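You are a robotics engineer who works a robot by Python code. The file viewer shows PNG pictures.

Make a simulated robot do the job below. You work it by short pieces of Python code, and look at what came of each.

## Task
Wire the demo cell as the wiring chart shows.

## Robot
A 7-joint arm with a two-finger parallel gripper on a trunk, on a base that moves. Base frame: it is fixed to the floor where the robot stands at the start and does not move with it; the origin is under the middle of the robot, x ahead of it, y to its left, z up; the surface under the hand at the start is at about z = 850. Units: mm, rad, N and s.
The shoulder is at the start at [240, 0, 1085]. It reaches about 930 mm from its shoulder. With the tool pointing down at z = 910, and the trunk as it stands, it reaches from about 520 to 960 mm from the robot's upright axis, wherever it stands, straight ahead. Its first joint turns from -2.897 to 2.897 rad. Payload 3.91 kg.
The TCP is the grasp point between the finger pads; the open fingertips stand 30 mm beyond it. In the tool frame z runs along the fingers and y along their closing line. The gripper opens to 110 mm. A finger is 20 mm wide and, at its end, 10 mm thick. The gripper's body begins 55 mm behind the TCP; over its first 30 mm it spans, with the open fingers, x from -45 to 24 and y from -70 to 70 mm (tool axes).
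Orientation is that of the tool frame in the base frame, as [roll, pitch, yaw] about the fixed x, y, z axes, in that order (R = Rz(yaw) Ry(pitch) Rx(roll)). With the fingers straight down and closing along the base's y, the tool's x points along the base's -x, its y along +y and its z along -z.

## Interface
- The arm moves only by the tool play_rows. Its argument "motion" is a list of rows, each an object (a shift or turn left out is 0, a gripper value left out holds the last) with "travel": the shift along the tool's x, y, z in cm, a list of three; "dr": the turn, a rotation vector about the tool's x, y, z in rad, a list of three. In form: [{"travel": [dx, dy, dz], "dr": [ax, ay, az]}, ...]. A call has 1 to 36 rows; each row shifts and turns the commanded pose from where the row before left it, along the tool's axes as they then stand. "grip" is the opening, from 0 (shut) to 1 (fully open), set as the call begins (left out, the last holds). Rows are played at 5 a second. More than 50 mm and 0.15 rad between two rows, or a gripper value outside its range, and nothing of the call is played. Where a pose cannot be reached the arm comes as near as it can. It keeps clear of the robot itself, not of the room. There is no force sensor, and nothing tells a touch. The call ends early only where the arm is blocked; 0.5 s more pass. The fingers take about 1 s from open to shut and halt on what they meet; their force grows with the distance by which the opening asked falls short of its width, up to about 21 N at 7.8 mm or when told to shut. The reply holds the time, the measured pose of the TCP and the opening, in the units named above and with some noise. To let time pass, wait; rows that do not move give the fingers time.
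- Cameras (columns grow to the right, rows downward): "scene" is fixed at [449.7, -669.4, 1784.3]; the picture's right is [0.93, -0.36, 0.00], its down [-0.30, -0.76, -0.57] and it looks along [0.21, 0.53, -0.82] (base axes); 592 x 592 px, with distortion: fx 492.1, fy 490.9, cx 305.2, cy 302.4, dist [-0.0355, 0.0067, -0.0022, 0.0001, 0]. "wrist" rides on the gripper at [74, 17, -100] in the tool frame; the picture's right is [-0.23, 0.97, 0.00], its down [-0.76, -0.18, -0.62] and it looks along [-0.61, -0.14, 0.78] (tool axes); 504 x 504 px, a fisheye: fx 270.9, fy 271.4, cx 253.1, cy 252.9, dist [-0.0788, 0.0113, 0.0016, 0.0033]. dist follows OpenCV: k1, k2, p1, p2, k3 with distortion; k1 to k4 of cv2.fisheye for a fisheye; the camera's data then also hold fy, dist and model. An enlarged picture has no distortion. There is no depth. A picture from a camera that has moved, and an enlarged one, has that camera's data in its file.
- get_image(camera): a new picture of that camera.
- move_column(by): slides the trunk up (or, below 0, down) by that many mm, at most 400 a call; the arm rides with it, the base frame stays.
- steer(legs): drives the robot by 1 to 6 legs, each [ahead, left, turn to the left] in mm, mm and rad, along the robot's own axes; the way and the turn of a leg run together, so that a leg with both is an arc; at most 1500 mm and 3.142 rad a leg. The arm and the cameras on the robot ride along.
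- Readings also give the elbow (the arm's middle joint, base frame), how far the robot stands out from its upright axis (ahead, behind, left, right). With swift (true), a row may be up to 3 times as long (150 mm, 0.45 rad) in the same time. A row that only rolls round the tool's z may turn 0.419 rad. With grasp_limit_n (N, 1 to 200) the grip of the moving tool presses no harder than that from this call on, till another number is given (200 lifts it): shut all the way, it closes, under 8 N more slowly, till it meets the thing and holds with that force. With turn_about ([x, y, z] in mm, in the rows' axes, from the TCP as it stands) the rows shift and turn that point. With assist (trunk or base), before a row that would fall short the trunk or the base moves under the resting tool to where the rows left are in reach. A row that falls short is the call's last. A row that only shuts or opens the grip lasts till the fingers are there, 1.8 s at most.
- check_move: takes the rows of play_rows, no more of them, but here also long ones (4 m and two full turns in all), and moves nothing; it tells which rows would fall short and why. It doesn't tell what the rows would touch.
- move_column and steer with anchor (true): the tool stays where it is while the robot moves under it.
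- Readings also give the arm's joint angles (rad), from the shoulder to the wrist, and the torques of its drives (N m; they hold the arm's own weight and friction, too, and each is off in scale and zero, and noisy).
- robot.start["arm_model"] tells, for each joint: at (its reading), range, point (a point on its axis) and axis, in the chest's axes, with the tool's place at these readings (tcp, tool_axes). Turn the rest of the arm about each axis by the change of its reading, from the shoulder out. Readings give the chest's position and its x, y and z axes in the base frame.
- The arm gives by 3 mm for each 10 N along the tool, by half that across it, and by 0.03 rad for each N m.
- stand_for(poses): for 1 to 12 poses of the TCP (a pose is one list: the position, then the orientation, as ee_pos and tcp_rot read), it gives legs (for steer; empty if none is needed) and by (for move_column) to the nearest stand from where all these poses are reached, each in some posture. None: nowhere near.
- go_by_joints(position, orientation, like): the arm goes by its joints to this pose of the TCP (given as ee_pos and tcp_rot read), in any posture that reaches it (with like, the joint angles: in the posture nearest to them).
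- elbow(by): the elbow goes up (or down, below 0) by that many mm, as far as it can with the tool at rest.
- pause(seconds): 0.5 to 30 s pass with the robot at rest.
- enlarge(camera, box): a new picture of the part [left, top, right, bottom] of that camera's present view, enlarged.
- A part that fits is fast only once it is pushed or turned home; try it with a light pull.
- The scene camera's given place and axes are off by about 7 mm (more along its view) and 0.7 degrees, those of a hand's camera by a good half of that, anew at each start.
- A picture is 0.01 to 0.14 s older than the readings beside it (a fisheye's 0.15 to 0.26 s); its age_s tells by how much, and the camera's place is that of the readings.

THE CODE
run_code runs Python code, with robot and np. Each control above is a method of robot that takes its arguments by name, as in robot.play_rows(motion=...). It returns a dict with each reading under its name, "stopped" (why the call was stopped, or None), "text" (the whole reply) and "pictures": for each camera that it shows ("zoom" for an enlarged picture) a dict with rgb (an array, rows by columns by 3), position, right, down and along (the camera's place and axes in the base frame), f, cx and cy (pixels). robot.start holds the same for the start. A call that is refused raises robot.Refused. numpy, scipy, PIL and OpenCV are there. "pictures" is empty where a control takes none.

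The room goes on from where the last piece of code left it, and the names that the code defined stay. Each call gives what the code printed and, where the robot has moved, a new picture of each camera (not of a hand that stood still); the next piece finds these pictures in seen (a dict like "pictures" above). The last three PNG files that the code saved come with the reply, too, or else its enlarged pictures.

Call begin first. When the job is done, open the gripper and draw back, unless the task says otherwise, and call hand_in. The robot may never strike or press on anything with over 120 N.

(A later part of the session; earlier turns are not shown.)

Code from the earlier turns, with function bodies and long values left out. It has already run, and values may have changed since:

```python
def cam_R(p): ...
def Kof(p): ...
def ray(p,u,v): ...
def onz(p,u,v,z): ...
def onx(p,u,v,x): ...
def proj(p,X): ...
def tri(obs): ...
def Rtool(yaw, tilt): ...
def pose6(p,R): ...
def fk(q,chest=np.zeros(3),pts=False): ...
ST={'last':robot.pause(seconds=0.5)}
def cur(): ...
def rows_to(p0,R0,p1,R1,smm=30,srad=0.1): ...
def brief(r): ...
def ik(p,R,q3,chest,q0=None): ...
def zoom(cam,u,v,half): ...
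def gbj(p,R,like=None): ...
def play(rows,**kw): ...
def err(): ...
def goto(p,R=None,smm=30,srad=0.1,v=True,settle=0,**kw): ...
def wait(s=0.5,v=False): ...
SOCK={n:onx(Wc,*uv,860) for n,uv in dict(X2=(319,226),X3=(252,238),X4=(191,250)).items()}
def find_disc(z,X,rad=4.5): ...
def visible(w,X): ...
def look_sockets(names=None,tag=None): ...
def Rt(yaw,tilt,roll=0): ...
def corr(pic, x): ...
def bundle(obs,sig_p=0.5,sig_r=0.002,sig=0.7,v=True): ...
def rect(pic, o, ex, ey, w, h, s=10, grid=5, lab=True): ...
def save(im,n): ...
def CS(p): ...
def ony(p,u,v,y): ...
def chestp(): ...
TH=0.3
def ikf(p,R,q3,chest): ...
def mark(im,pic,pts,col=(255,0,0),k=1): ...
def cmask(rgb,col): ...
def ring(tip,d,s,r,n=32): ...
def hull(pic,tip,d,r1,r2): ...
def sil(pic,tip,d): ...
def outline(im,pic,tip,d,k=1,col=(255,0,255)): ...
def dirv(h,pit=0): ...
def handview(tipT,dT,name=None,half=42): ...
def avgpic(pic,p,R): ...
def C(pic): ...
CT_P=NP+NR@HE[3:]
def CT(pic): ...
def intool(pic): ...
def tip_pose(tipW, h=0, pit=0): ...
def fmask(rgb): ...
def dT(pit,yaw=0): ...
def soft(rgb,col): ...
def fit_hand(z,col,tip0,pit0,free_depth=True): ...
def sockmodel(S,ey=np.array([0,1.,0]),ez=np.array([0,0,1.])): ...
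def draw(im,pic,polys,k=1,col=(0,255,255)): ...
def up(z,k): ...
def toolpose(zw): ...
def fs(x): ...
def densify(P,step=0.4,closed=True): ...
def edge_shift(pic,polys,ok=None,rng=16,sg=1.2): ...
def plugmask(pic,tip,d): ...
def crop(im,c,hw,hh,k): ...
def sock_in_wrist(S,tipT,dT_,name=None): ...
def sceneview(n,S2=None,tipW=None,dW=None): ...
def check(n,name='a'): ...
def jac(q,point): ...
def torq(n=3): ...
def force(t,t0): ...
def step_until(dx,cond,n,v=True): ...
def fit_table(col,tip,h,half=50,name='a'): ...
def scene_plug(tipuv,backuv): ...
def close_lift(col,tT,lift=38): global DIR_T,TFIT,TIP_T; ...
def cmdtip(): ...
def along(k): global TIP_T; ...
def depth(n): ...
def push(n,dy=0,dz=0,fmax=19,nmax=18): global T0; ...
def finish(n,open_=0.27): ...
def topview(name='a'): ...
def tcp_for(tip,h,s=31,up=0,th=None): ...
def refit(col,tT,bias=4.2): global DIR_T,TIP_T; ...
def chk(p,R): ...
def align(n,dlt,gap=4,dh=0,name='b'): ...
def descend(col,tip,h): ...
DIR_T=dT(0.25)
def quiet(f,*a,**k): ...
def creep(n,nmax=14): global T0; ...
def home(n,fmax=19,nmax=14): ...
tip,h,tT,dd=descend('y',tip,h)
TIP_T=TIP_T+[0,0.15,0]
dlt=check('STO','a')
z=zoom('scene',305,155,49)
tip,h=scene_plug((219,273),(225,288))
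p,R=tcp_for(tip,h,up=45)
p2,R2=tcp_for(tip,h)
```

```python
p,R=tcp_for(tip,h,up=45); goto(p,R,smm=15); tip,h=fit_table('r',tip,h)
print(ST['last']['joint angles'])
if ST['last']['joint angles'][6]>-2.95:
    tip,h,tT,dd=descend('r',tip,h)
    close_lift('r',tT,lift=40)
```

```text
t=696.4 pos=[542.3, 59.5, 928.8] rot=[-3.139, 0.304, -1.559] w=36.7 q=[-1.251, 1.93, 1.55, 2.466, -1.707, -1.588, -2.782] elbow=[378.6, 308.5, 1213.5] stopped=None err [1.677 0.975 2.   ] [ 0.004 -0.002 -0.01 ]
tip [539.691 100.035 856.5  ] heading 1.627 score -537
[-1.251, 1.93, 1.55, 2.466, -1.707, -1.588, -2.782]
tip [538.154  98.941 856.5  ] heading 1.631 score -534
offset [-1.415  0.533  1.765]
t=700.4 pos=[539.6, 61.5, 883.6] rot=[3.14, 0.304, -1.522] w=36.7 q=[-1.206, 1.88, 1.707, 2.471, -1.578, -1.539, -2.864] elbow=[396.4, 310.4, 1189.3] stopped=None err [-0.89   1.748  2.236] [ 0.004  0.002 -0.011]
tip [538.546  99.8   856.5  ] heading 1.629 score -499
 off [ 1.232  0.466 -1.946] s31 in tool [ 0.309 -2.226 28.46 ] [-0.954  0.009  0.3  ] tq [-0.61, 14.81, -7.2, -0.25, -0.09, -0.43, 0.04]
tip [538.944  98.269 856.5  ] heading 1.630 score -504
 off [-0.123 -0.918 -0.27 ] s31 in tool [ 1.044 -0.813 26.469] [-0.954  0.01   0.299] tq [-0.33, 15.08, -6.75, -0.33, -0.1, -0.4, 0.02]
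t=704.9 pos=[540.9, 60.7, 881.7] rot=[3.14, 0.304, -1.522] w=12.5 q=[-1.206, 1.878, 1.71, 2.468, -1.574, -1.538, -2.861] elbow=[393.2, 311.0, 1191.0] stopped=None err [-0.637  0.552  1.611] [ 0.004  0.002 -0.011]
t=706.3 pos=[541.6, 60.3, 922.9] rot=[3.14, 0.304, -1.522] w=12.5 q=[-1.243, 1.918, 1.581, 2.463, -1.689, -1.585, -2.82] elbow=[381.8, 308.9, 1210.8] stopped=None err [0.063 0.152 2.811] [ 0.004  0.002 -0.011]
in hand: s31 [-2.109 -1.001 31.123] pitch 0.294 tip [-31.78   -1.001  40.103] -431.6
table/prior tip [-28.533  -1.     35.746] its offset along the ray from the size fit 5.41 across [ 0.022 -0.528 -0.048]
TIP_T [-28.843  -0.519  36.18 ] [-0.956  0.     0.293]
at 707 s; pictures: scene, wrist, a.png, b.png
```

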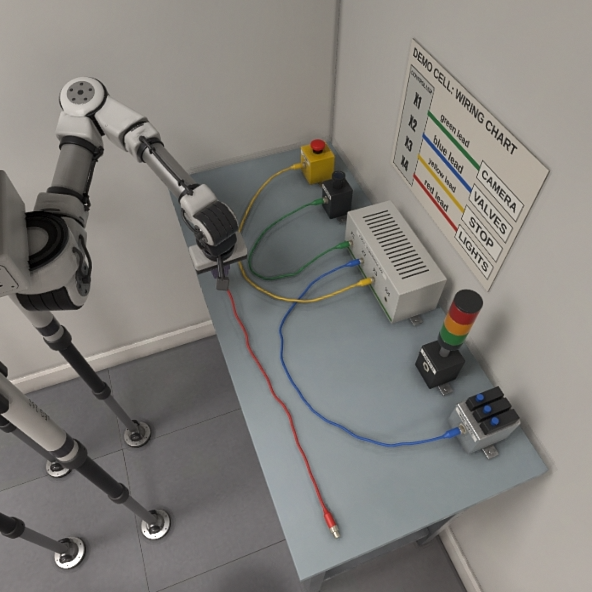

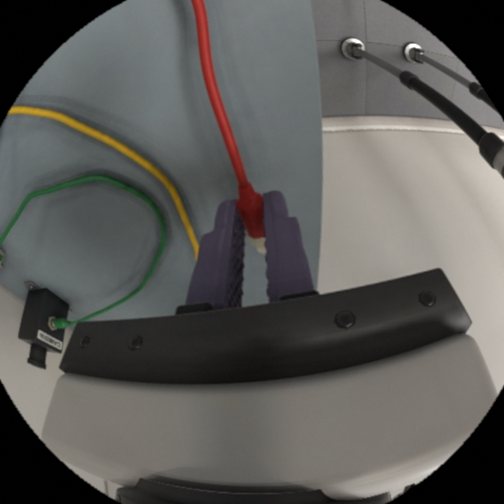

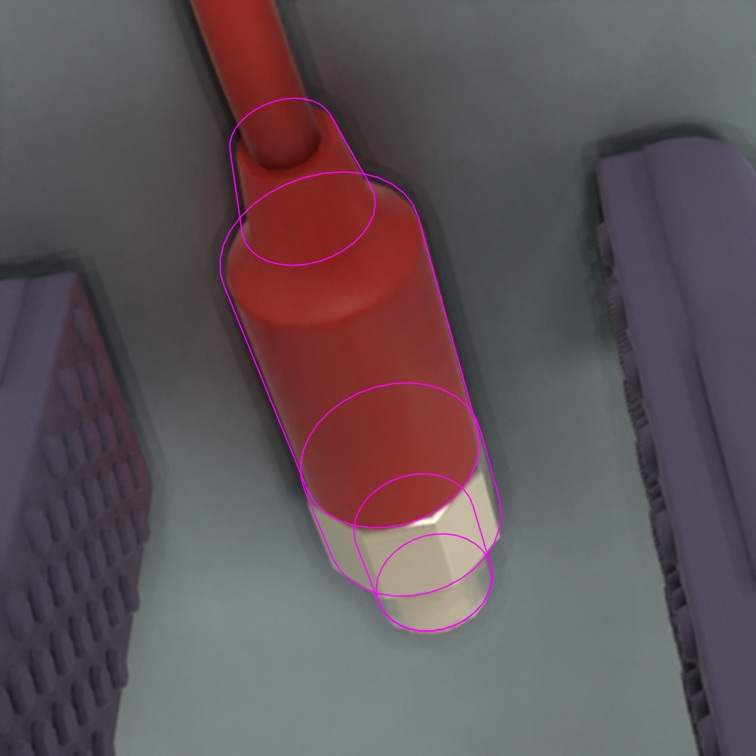

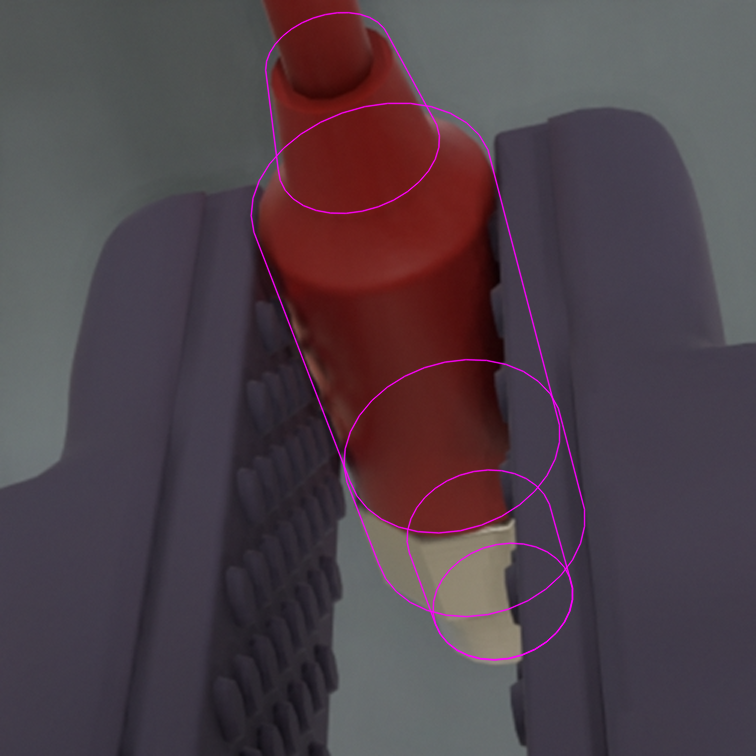

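```python
goto([600,70,990],Rtool(1.4,TH),smm=12,srad=0.07)
goto([700,0,1020],Rtool(0.9,TH),smm=12,srad=0.07)
goto([775,-115,1000],Rtool(0.25,TH),smm=12,srad=0.07)
p,R=tip_pose(SOCK['X4']+[-34,0,45]); goto(p,R,smm=10,srad=0.06)
p,R=tip_pose(SOCK['X4']+[-28,0,0]); goto(p,R,smm=10); wait(0.5)
refit('r',tT*[1,0,1]+[0,-1,0],bias=4.5)
p,R=tip_pose(SOCK['X4']+[-10,0,0]); goto(p,R,smm=5); wait(1,True); dlt=check('X4','a')
```

```text
t=709.1 pos=[600.9, 67.9, 991.4] rot=[3.138, 0.306, -1.751] w=12.5 q=[-1.237, 1.963, 1.424, 2.281, -1.766, -1.658, -2.44] elbow=[380.1, 300.3, 1227.7] stopped=None err [ 0.9 -2.1  1.4] [ 0.007  0.002 -0.008]
t=711.8 pos=[701.3, -0.9, 1019.7] rot=[3.134, 0.307, -2.255] w=12.5 q=[-0.951, 1.951, 1.445, 2.009, -1.688, -1.642, -1.957] elbow=[459.6, 252.7, 1221.6] stopped=None err [ 1.3 -0.9 -0.3] [ 0.01   0.001 -0.011]
t=714.6 pos=[772.5, -116.3, 999.9] rot=[3.136, 0.299, -2.902] w=12.5 q=[-0.651, 1.852, 1.508, 1.789, -1.564, -1.522, -1.395] elbow=[535.4, 182.1, 1183.3] stopped=None err [-2.5 -1.3 -0.1] [ 0.005  0.002 -0.009]
t=716.0 pos=[786.5, -136.2, 965.6] rot=[3.13, 0.299, 3.133] w=12.5 q=[-0.62, 1.787, 1.552, 1.766, -1.511, -1.433, -1.161] elbow=[547.3, 176.0, 1162.8] stopped=None err [-1.412 -1.436  0.067] [ 0.011 -0.002 -0.005]
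t=717.4 pos=[793.2, -137.7, 919.2] rot=[3.13, 0.299, 3.135] w=12.5 q=[-0.606, 1.728, 1.621, 1.761, -1.438, -1.379, -1.176] elbow=[553.6, 176.0, 1139.1] stopped=None err [-0.712 -2.936 -1.333] [ 0.011 -0.002 -0.003]
in hand: s31 [-1.874 -1.04  30.81 ] pitch 0.294 tip [-31.543  -1.04   39.795] -432.6
table/prior tip [-28.533  -1.     35.746] its offset along the ray from the size fit 5.02 across [ 0.014 -0.454 -0.046]
TIP_T [-28.673  -0.566  35.959] [-0.956  0.     0.293]
t=719.2 pos=[809.7, -138.2, 920.0] rot=[3.13, 0.299, 3.135] w=12.5 q=[-0.583, 1.723, 1.632, 1.696, -1.442, -1.368, -1.136] elbow=[557.0, 164.1, 1140.6] stopped=None err [-2.438 -3.483 -0.369] [ 0.011 -0.002 -0.003]
t=720.2 pos=[809.8, -138.1, 920.5] rot=[3.13, 0.299, 3.135] w=12.5 q=[-0.583, 1.723, 1.63, 1.696, -1.443, -1.368, -1.136] elbow=[557.0, 164.1, 1140.6] stopped=None err [-2.338 -3.383  0.131] [ 0.011 -0.002 -0.003]
socket seen at [ 860.08  -135.906  894.329] tip at [ 847.543 -138.465  894.245] dir [ 1.    -0.004  0.001] socket-tip [12.537  2.56   0.084] | tool est-cmd [-2.572 -3.249 -0.181]
torques [-0.61, 21.11, -10.18, -0.46, 0.24, -0.01, 0.05]
at 720 s; pictures: scene, wrist, b.png, a.png
```

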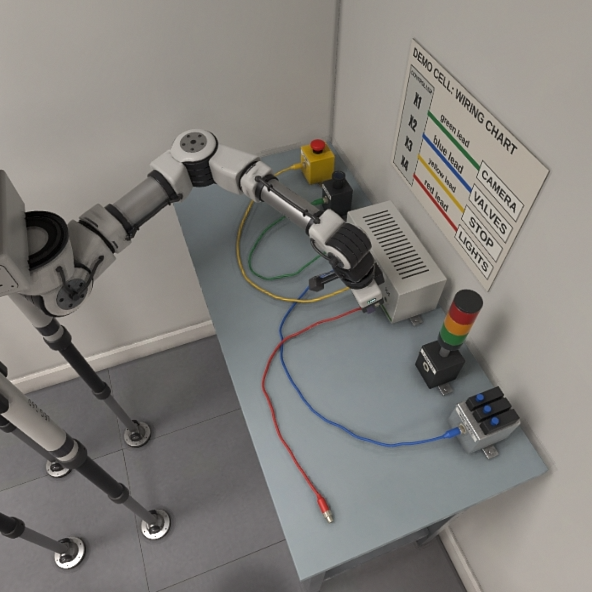

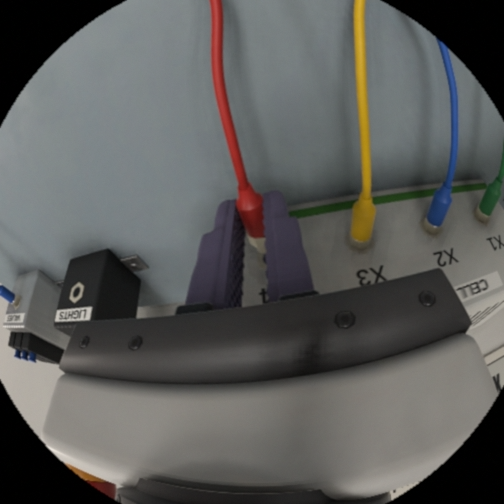

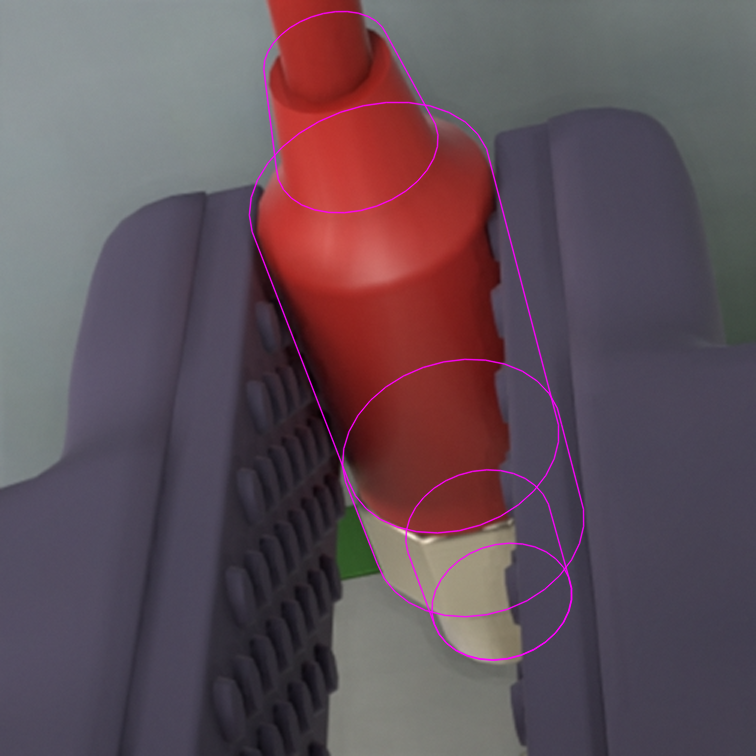

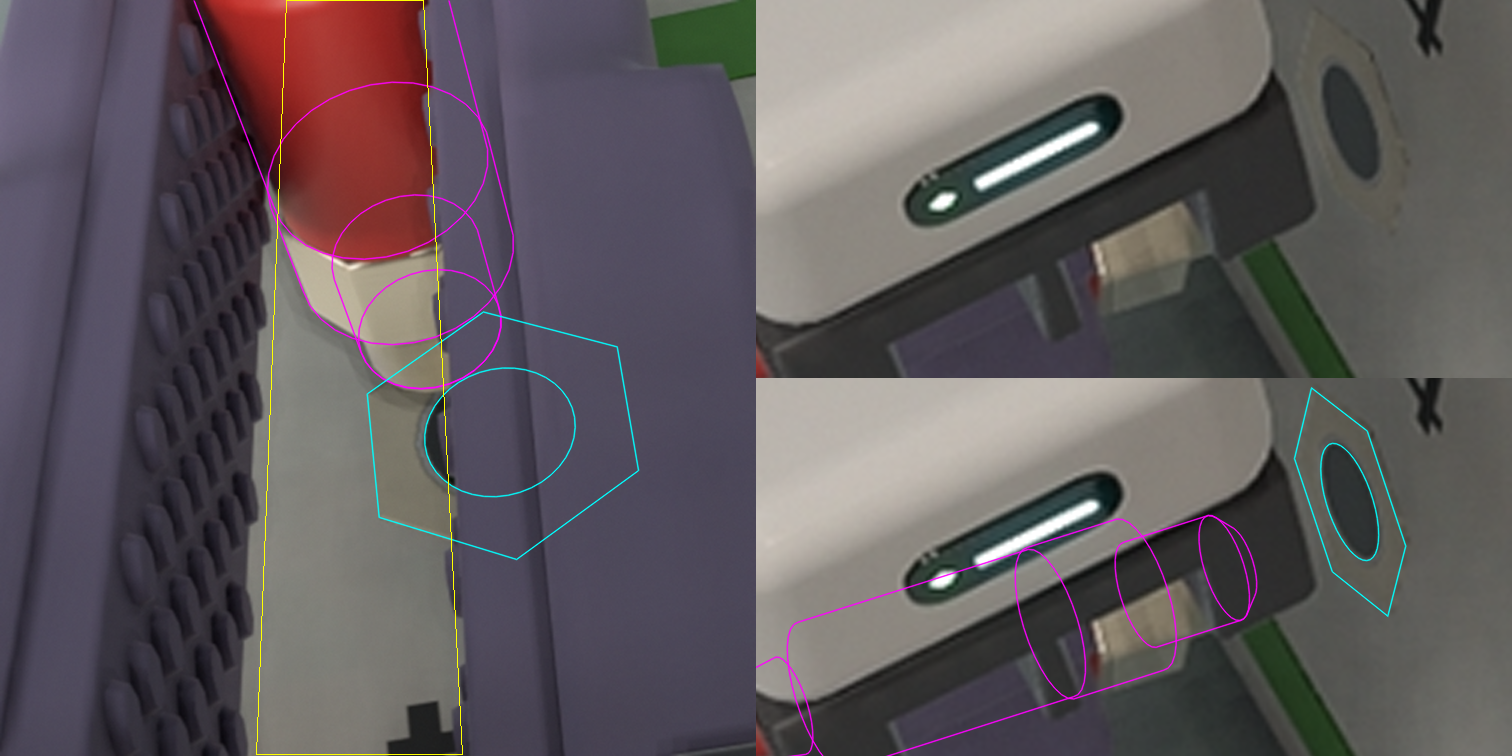

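```python
along(-0.7); TIP_T=TIP_T+[0,0.15,0]
dlt=quiet(check,'X4','b'); print(dlt)
dlt=align('X4',dlt*[1,.8,.8],gap=5,dh=0.002,name='a')
```

```text
[11.974  2.479  0.501]
socket seen at [ 860.08  -134.724  893.962] tip at [ 855.063 -135.218  894.127] dir [ 1.    -0.004  0.001] socket-tip [ 5.016  0.494 -0.165] | tool est-cmd [-2.587 -2.022 -0.289]
torques [-0.59, 21.26, -10.29, -0.14, 0.24, 0.05, 0.05]
at 722 s; pictures: scene, wrist, b.png, a.png
```

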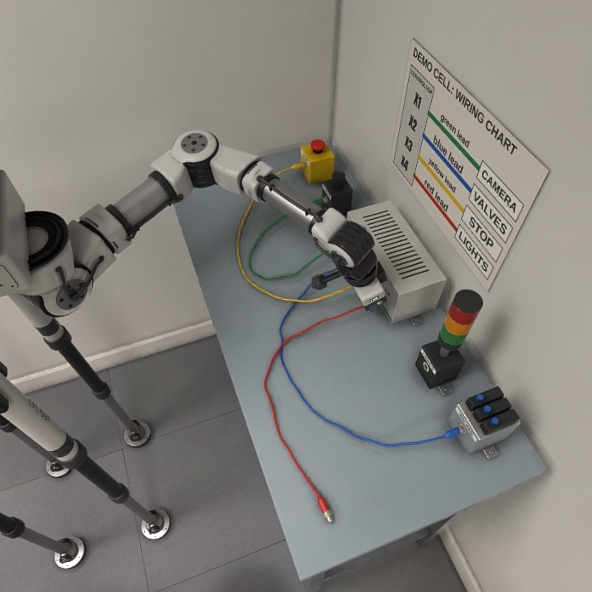

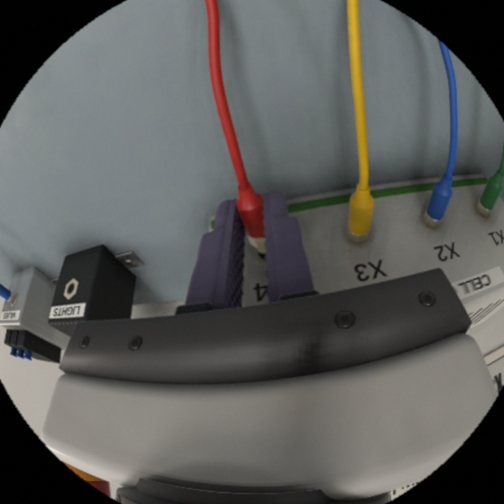

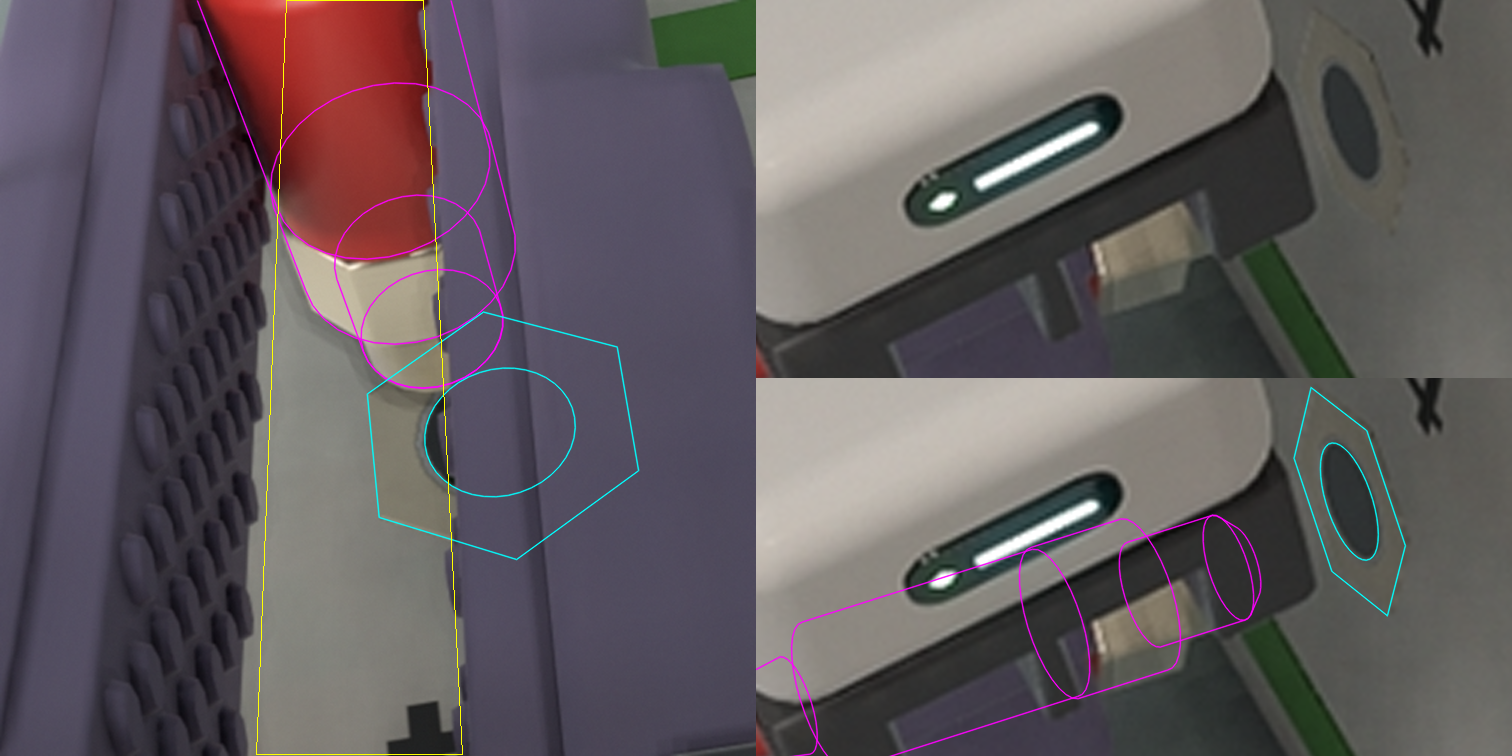

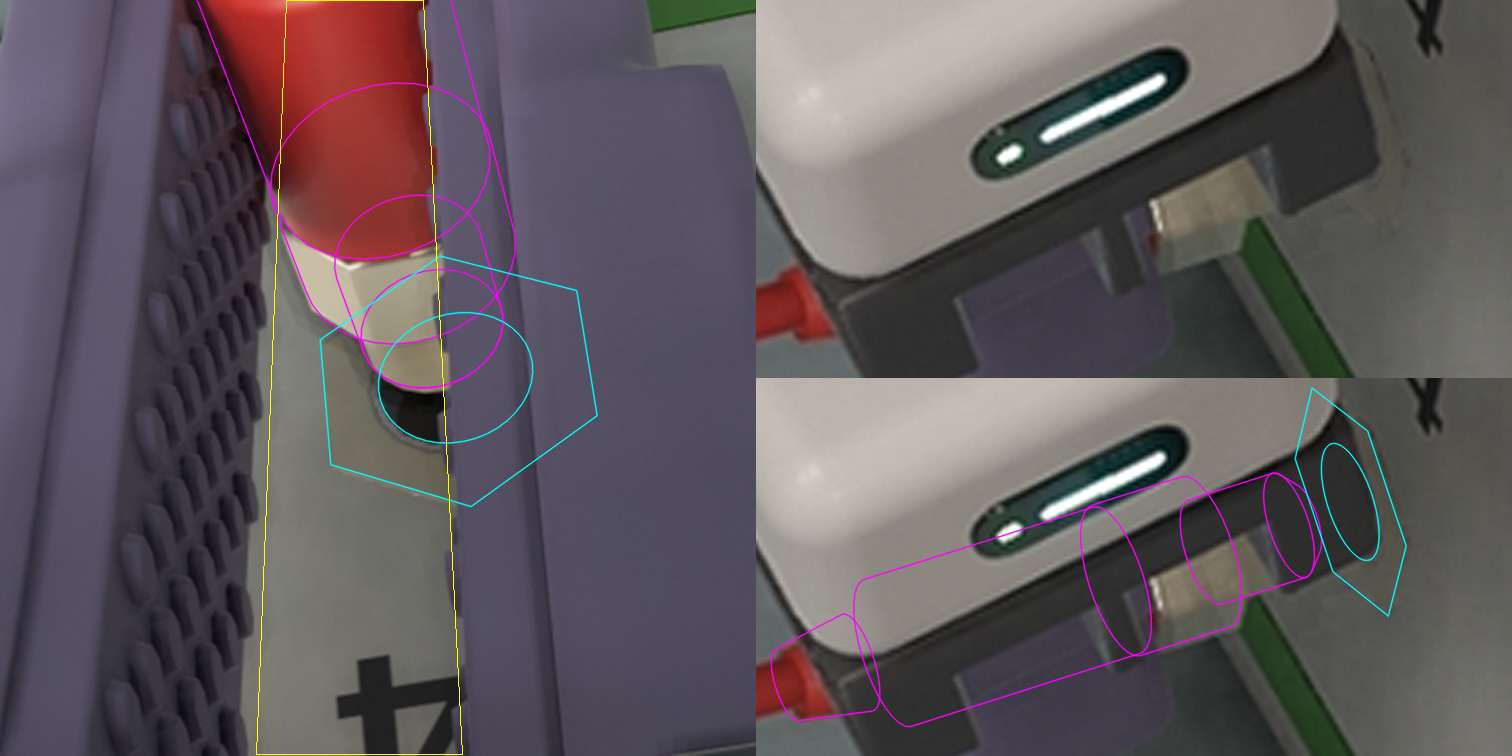

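```python
TIP_T=TIP_T+0.3*DIR_T
if creep('X4'): home('X4')
dlt=check('X4','a')
```

```text
gap 4.7 dy 0.27 dz -0.20 F [-0.118 -0.028 -0.016]
  gap 3.4 dy -0.36 dz -0.11 F [-0.175 -0.051  0.047]
  gap 2.4 dy 0.11 dz 0.08 F [-0.174  0.067  0.152]
  gap 1.0 dy -0.44 dz -0.07 F [-0.333  0.109  0.492]
  gap 0.6 dy -0.20 dz 0.31 F [-0.263  0.095  0.218]
  gap -1.3 dy -0.12 dz 0.22 F [ 1.355 -1.238  0.628]
  gap -1.7 dy -0.13 dz 0.15 F [ 2.003 -1.235  0.613]
  gap -2.1 dy -0.17 dz -0.16 F [ 3.541 -2.004  0.928]
  cmd depth 7.0 seen 3.1 F [ 4.368 -2.078  0.936]
  cmd depth 8.5 seen 5.5 F [ 7.063 -1.725  1.368]
  cmd depth 10.0 seen 4.6 F [10.126 -2.386 -0.944]
  cmd depth 11.5 seen 5.0 F [11.395 -2.348 -0.102]
  cmd depth 13.0 seen 5.8 F [13.537 -2.871 -0.383]
  cmd depth 14.5 seen 7.7 F [ 9.859 -2.907  0.066]
  cmd depth 16.0 seen 9.7 F [11.142 -2.55   1.945]
  cmd depth 17.5 seen 9.7 F [14.487 -2.864  0.005]
  cmd depth 19.0 seen 9.7 F [17.925 -2.164  2.366]
  cmd depth 20.5 seen 9.9 F [22.097 -3.263  1.196]
socket seen at [ 860.08  -134.641  893.958] tip at [ 870.664 -135.356  892.944] dir [ 1.    -0.003 -0.022] socket-tip [-10.585   0.715   1.014] | tool est-cmd [-9.369 -1.935 -0.713]
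torques [-0.45, 25.02, -13.1, -4.46, 5.12, 3.17, 0.14]
at 756 s; pictures: scene, wrist, b.png, a.png
```

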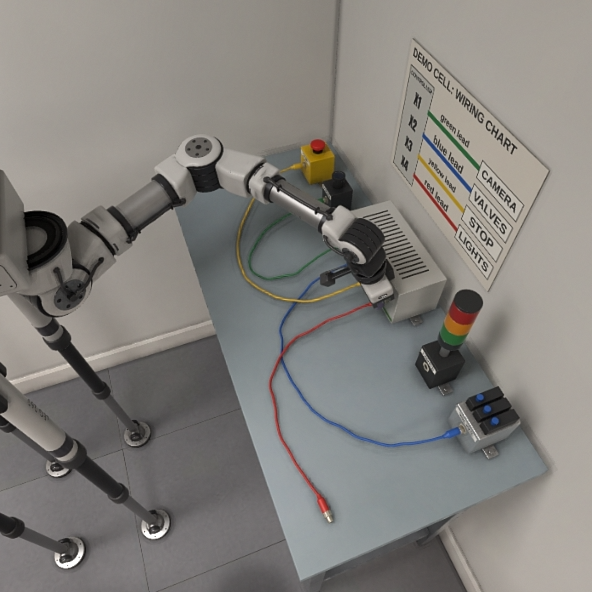

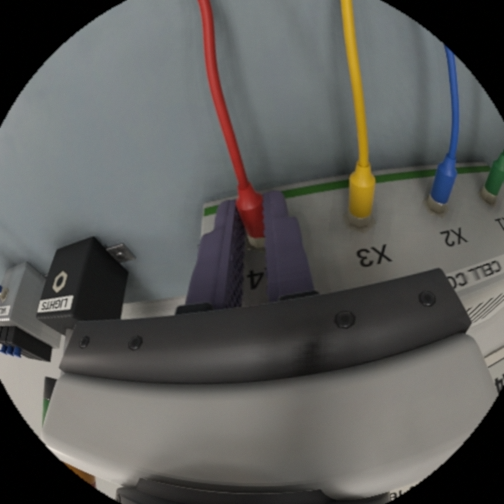

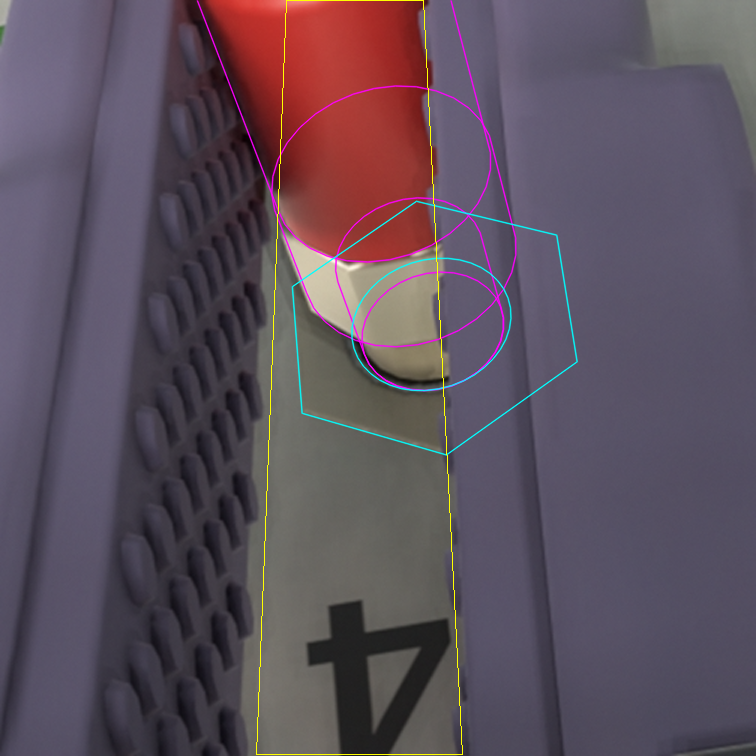

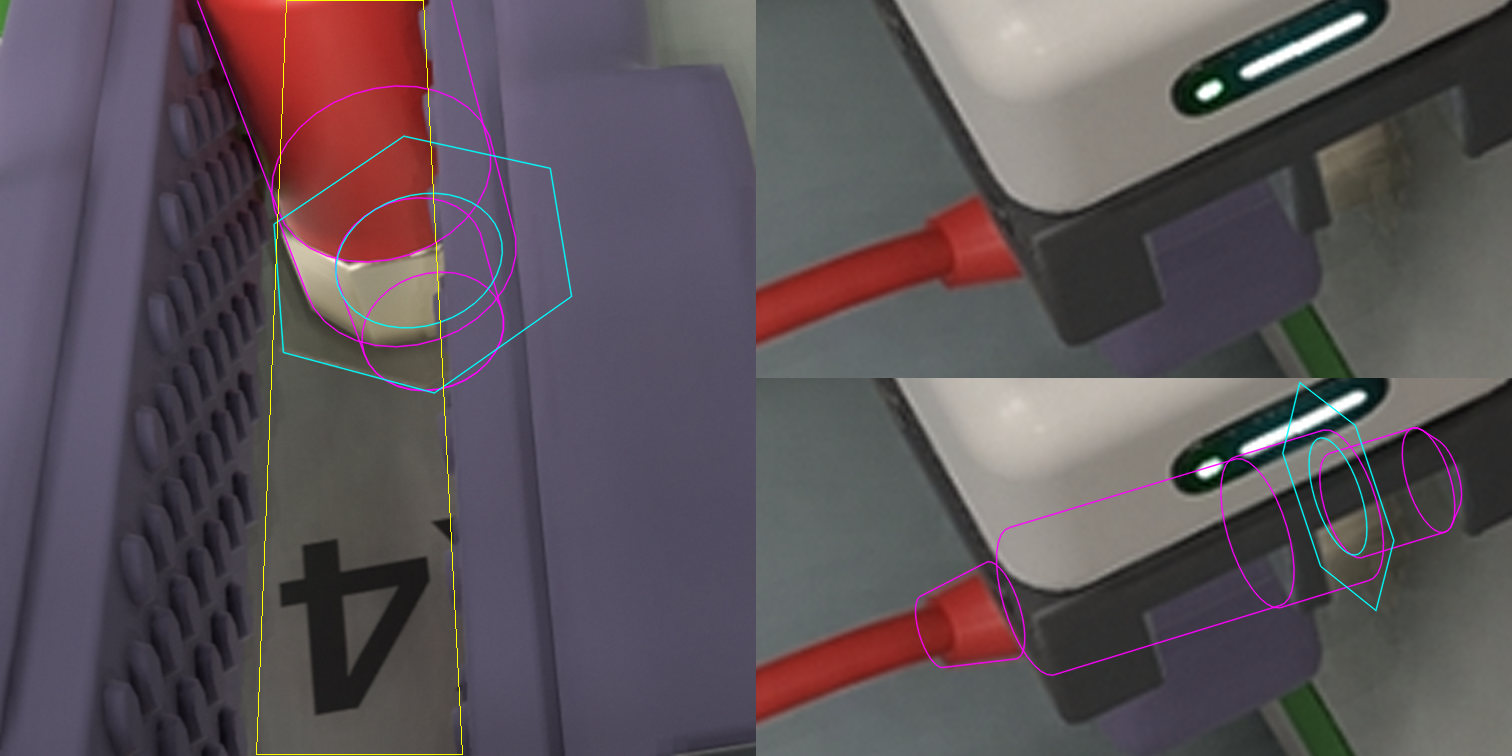

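```python
finish('X4')
TH=0.33
goto([680,-330,1000],Rtool(-0.8,TH),grip=0.33)
tip,h=scene_plug((330,522),(320,498))
p,R=tcp_for(tip,h,up=50); goto(p,R); tip,h=fit_table('r',tip,h,name='c')
```

```text
pull: F [-4.479 -2.709  0.421] depth 10.4
press: F [17.673 -2.795  2.118] depth 10.5
t=779.2 pos=[789.4, -135.7, 970.6] rot=[3.137, 0.297, 3.139] w=43.4 q=[-0.618, 1.785, 1.548, 1.752, -1.513, -1.435, -1.152] elbow=[546.0, 175.4, 1166.6] stopped=None err [-2.611 -2.501 -0.299] [ 0.004  0.    -0.003]
t=782.2 pos=[677.5, -334.2, 998.7] rot=[3.133, 0.319, 2.328] w=36.4 q=[-0.3, 1.792, 1.463, 1.82, -1.59, -1.386, -0.742] elbow=[586.8, 70.7, 1166.0] stopped=None err [-2.5 -4.2 -1.3] [ 0.014  0.002 -0.011]
rough tip [ 570.797 -510.34   856.5  ] h -1.5504883381831167
t=784.3 pos=[564.8, -469.2, 931.6] rot=[-3.142, 0.323, 1.584] w=36.4 q=[0.026, 1.642, 1.529, 1.731, -1.581, -1.286, -0.209] elbow=[599.2, -47.5, 1114.1] stopped=None err [-6.191  1.459 -0.206] [ 0.007 -0.    -0.007]
tip [ 571.625 -510.383  856.5  ] heading -1.514 score -551
at 785 s; pictures: scene, wrist, a.png, b.png, c.png
```

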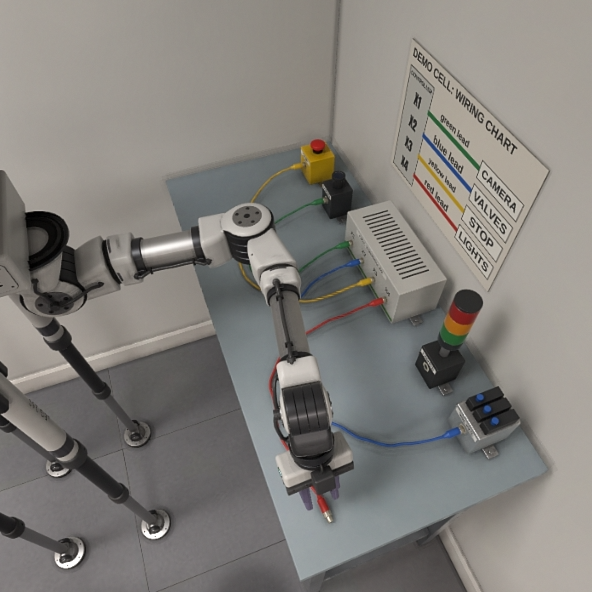

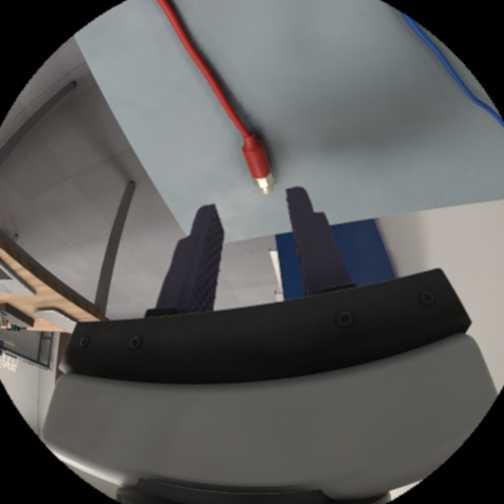

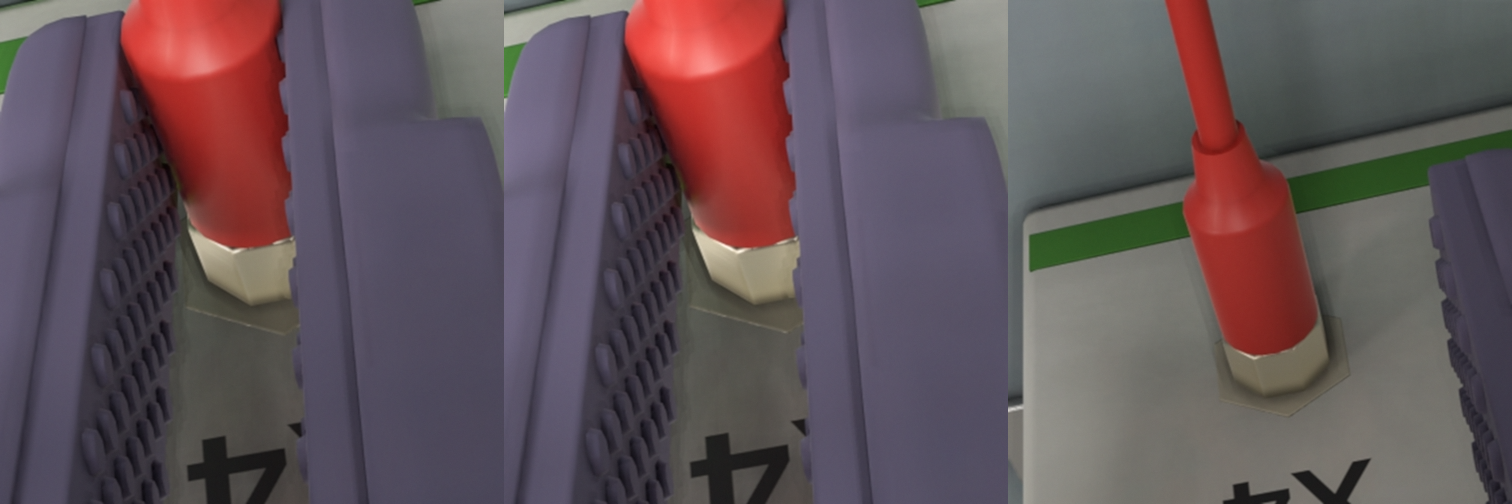

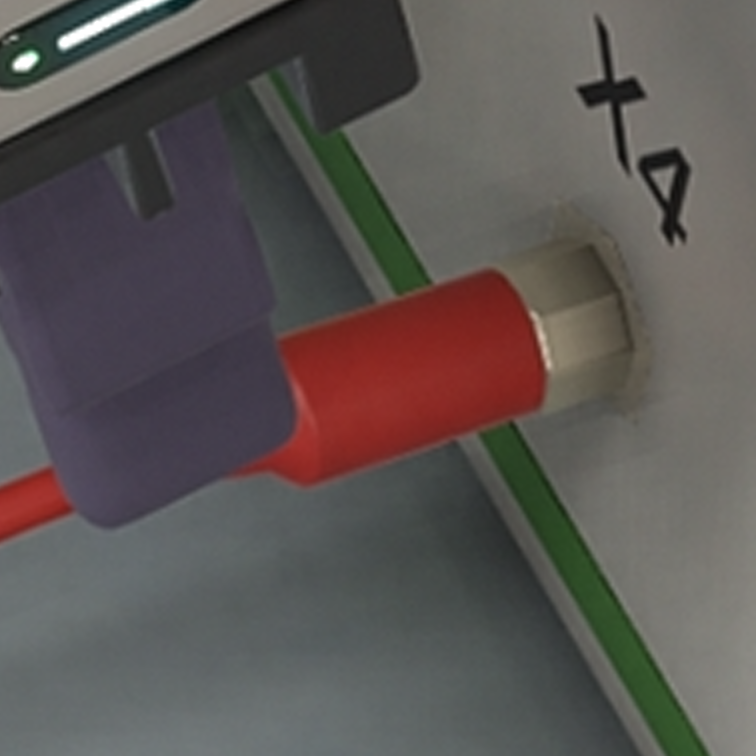

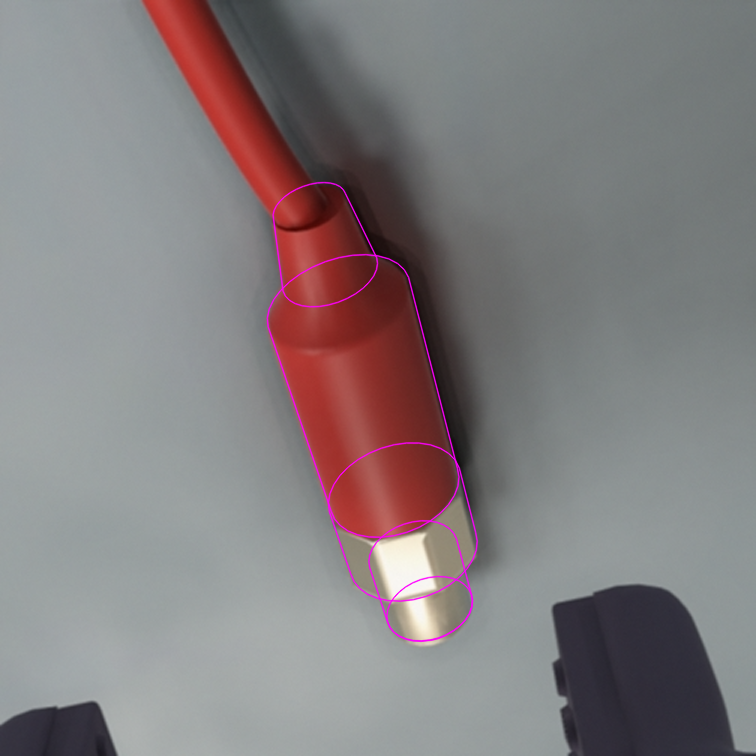

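```python
def refit(col,tT,bias=4.2):
    global TIP_T,DIR_T
    zt=CT(zoom('wrist',250,222,42)); t1,d1=fit_hand(zt,col,tT,TH-0.01)
    u=(CT_P-t1)/np.linalg.norm(CT_P-t1); k=(tT-t1)@u; print('table/prior tip',tT,'its offset along the ray from the size fit %.2f'%k,'across',(tT-t1)-k*u)
    TIP_T=t1+u*(0.4*bias+0.6*k); DIR_T=dT((np.arctan2(d1[2],-d1[0])+TH-0.005)/2); save(outline(up(zt,1.5),zt,TIP_T,DIR_T,1.5),'b'); print('TIP_T',TIP_T,DIR_T)
tip,h,tT,dd=descend('r',tip,h)
close_lift('r',tT,lift=40)
assert 11<ST['last']['grip_width']<15
goto([650,-440,985],Rtool(-1.0,TH),smm=12,srad=0.07)
goto([755,-345,985],Rtool(-0.25,TH),smm=12,srad=0.07)
p,R=tip_pose(SOCK['LIG']+[-45,0,35]); goto(p,R,smm=10,srad=0.06)
p,R=tip_pose(SOCK['LIG']+[-32,0,0]); goto(p,R,smm=10); wait(0.5)
refit('r',tT*[1,0,1]+[0,-1,0],bias=4.2)
p,R=tip_pose(SOCK['LIG']+[-12,0,0]); goto(p,R,smm=5); wait(1,True); dlt=check('LIG','a'); save(zoom('scene',435,340,70)['rgb'],'c')
```

```text
tip [ 572.376 -509.985  856.5  ] heading -1.514 score -473
offset [-5.069 -1.119 -1.334]
t=788.4 pos=[570.7, -469.3, 881.5] rot=[-3.14, 0.323, 1.616] w=36.4 q=[0.026, 1.576, 1.604, 1.73, -1.496, -1.223, -0.246] elbow=[596.6, -45.0, 1088.1] stopped=None err [-3.965  0.24  -2.04 ] [ 0.007  0.002 -0.012]
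tip [ 572.782 -509.722  856.5  ] heading -1.516 score -451
 off [ 1.065  0.56  -0.023] s31 in tool [ 0.242  0.221 26.612] [-0.949  0.009  0.315] tq [-0.43, 20.34, -10.31, 0.37, -0.14, 0.19, 0.03]
t=791.7 pos=[570.7, -469.3, 881.6] rot=[-3.138, 0.323, 1.616] w=12.4 q=[0.026, 1.576, 1.604, 1.73, -1.496, -1.223, -0.246] elbow=[596.6, -45.0, 1088.1] stopped=None err [-3.965  0.24  -1.94 ] [ 0.007  0.004 -0.013]
t=793.2 pos=[570.9, -469.6, 921.7] rot=[-3.141, 0.324, 1.618] w=12.3 q=[0.026, 1.613, 1.548, 1.728, -1.543, -1.274, -0.241] elbow=[599.7, -46.0, 1109.6] stopped=None err [-3.765 -0.06  -1.84 ] [ 0.006  0.001 -0.01 ]
in hand: s31 [-1.926 -1.077 29.854] pitch 0.305 tip [-31.493  -1.077  39.169] -354.1
table/prior tip [-29.173  -1.     36.391] its offset along the ray from the size fit 3.60 across [ 0.165 -0.28   0.09 ]
TIP_T [-29.196  -0.697  36.112] [-0.951  0.     0.31 ]
t=796.2 pos=[646.2, -440.0, 983.1] rot=[-3.141, 0.327, 2.129] w=12.4 q=[-0.03, 1.705, 1.48, 1.649, -1.522, -1.384, -0.63] elbow=[598.8, -27.6, 1143.0] stopped=None err [-3.8  0.  -1.9] [ 0.002  0.002 -0.013]
t=799.3 pos=[751.3, -347.0, 984.4] rot=[3.134, 0.327, 2.879] w=12.4 q=[-0.148, 1.768, 1.531, 1.545, -1.466, -1.484, -1.15] elbow=[594.2, 16.1, 1156.3] stopped=None err [-3.7 -2.  -0.6] [ 0.008  0.001 -0.01 ]
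t=800.6 pos=[773.1, -316.1, 953.9] rot=[3.136, 0.317, 3.129] w=12.4 q=[-0.176, 1.731, 1.573, 1.525, -1.421, -1.51, -1.347] elbow=[596.5, 26.2, 1138.7] stopped=None err [-3.312 -1.558 -0.721] [ 0.005 -0.002 -0.011]
t=801.9 pos=[786.0, -316.1, 919.2] rot=[3.137, 0.317, 3.128] w=12.4 q=[-0.164, 1.691, 1.62, 1.487, -1.384, -1.457, -1.33] elbow=[598.3, 21.1, 1121.4] stopped=None err [-3.412 -1.558 -0.421] [ 0.004 -0.002 -0.012]
in hand: s31 [-2.83  -1.157 31.393] pitch 0.282 tip [-32.609  -1.157  40.009] -439.1
table/prior tip [-29.173  -1.     36.391] its offset along the ray from the size fit 4.95 across [ 0.468 -0.331  0.312]
TIP_T [-29.821  -0.699  36.316] [-0.954  0.     0.299]
t=803.5 pos=[805.2, -317.4, 918.2] rot=[3.13, 0.308, 3.128] w=12.3 q=[-0.136, 1.679, 1.616, 1.401, -1.388, -1.457, -1.269] elbow=[599.2, 12.3, 1118.1] stopped=None err [-3.856 -2.86  -1.887] [ 0.011 -0.005 -0.01 ]
t=804.5 pos=[805.1, -317.6, 918.7] rot=[3.134, 0.306, 3.131] w=12.3 q=[-0.136, 1.677, 1.614, 1.4, -1.391, -1.459, -1.271] elbow=[600.7, 15.5, 1120.5] stopped=None err [-3.956 -3.06  -1.387] [ 0.007 -0.003 -0.008]
socket seen at [ 860.362 -315.232  894.567] tip at [ 844.202 -318.529  893.826] dir [ 1.    -0.008  0.003] socket-tip [16.161  3.298  0.741] | tool est-cmd [-4.22  -3.151 -0.604]
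torques [-0.45, 24.24, -10.1, -0.37, 0.27, 0.0, 0.03]
at 805 s; pictures: scene, wrist, b.png, a.png, c.png
```

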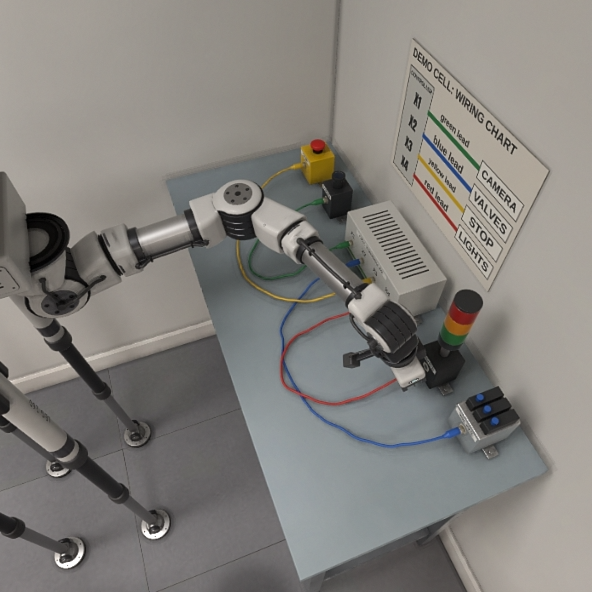

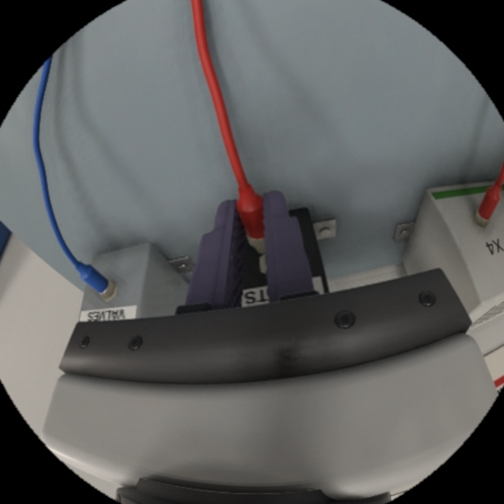

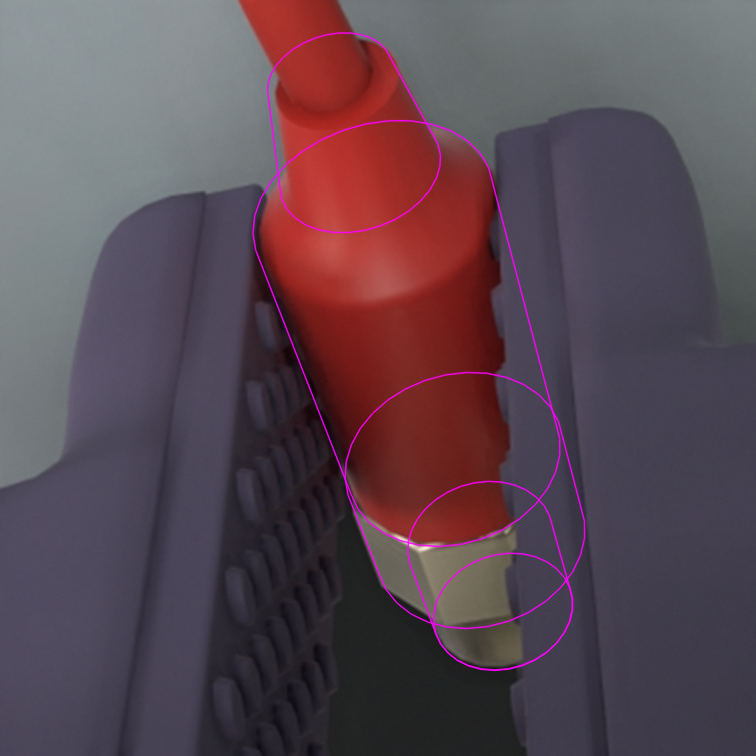

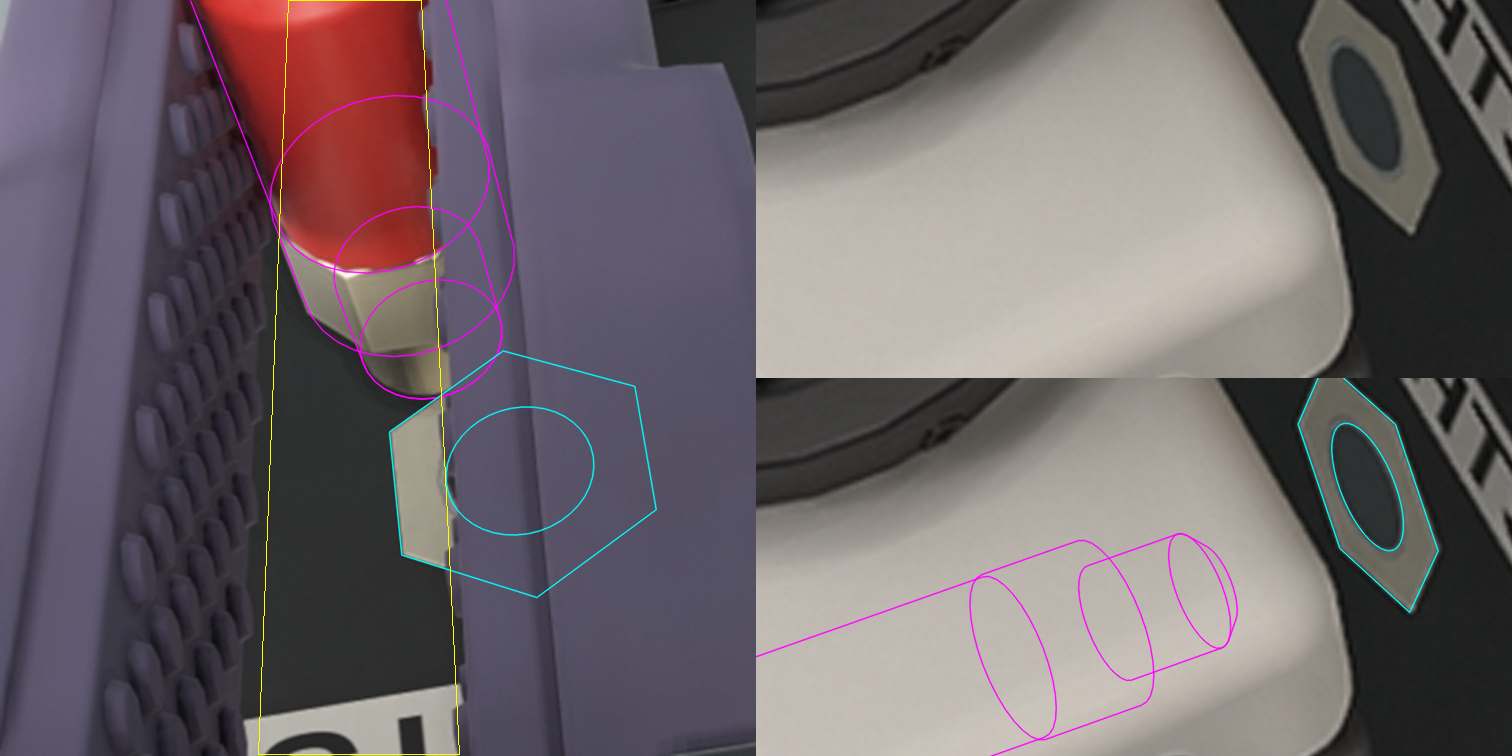

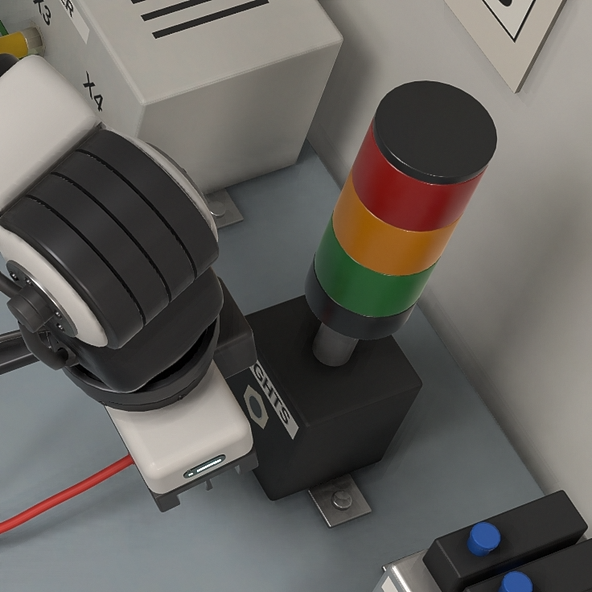

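```python
SOCK['LIG'][0]=860.2
dlt=align('LIG',dlt*[1,.85,.8],gap=5.5,dh=0.005)
if creep('LIG'): home('LIG')
dlt=check('LIG','a'); save(zoom('scene',435,340,70)['rgb'],'c')
```

```text
socket seen at [ 860.2   -315.014  893.915] tip at [ 855.422 -315.018  893.968] dir [ 1.    -0.001  0.   ] socket-tip [ 4.778  0.005 -0.053] | tool est-cmd [-3.607 -2.532 -0.969]
torques [-0.29, 24.09, -9.65, -0.14, 0.25, -0.02, 0.05]
  gap 4.8 dy -0.20 dz -0.05 F [-0.081 -0.039  0.119]
  gap 3.4 dy -0.72 dz 0.27 F [-0.025 -0.116 -0.04 ]
  gap 2.5 dy -0.29 dz -0.67 F [-0.106 -0.059  0.152]
  gap 2.1 dy 0.08 dz -0.63 F [0.064 0.158 0.083]
  gap 0.1 dy -0.42 dz -0.16 F [-0.185 -0.12   0.193]
  gap -0.8 dy -0.08 dz -0.39 F [ 0.03  -0.097 -0.428]
  gap -1.0 dy -0.11 dz -0.68 F [ 1.414 -1.022  0.198]
  gap -2.0 dy -0.06 dz -0.65 F [ 3.1   -1.922 -1.347]
  cmd depth 8.0 seen 3.3 F [ 4.401 -2.29  -1.398]
  cmd depth 9.5 seen 4.0 F [ 6.048 -3.17  -0.982]
  cmd depth 11.0 seen 4.3 F [ 7.435 -3.421 -0.876]
  cmd depth 12.5 seen 4.8 F [10.9   -4.25  -0.385]
  cmd depth 14.0 seen 5.0 F [11.737 -3.469 -0.342]
  cmd depth 15.5 seen 5.6 F [14.434 -4.395  0.212]
  cmd depth 17.0 seen 8.9 F [10.623 -3.433 -0.349]
  cmd depth 18.5 seen 11.0 F [12.669 -4.456  0.031]
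  cmd depth 20.0 seen 11.0 F [17.414 -4.531  0.837]
  cmd depth 21.5 seen 11.0 F [20.116 -5.872  1.449]
socket seen at [ 860.2   -315.335  895.466] tip at [ 871.105 -315.998  894.985] dir [ 1.     0.003 -0.017] socket-tip [-10.905   0.663   0.481] | tool est-cmd [-10.16   -3.013   1.556]
torques [-1.93, 28.16, -10.27, -3.81, 4.64, 2.8, 0.15]
at 840 s; pictures: scene, wrist, b.png, a.png, c.png
```

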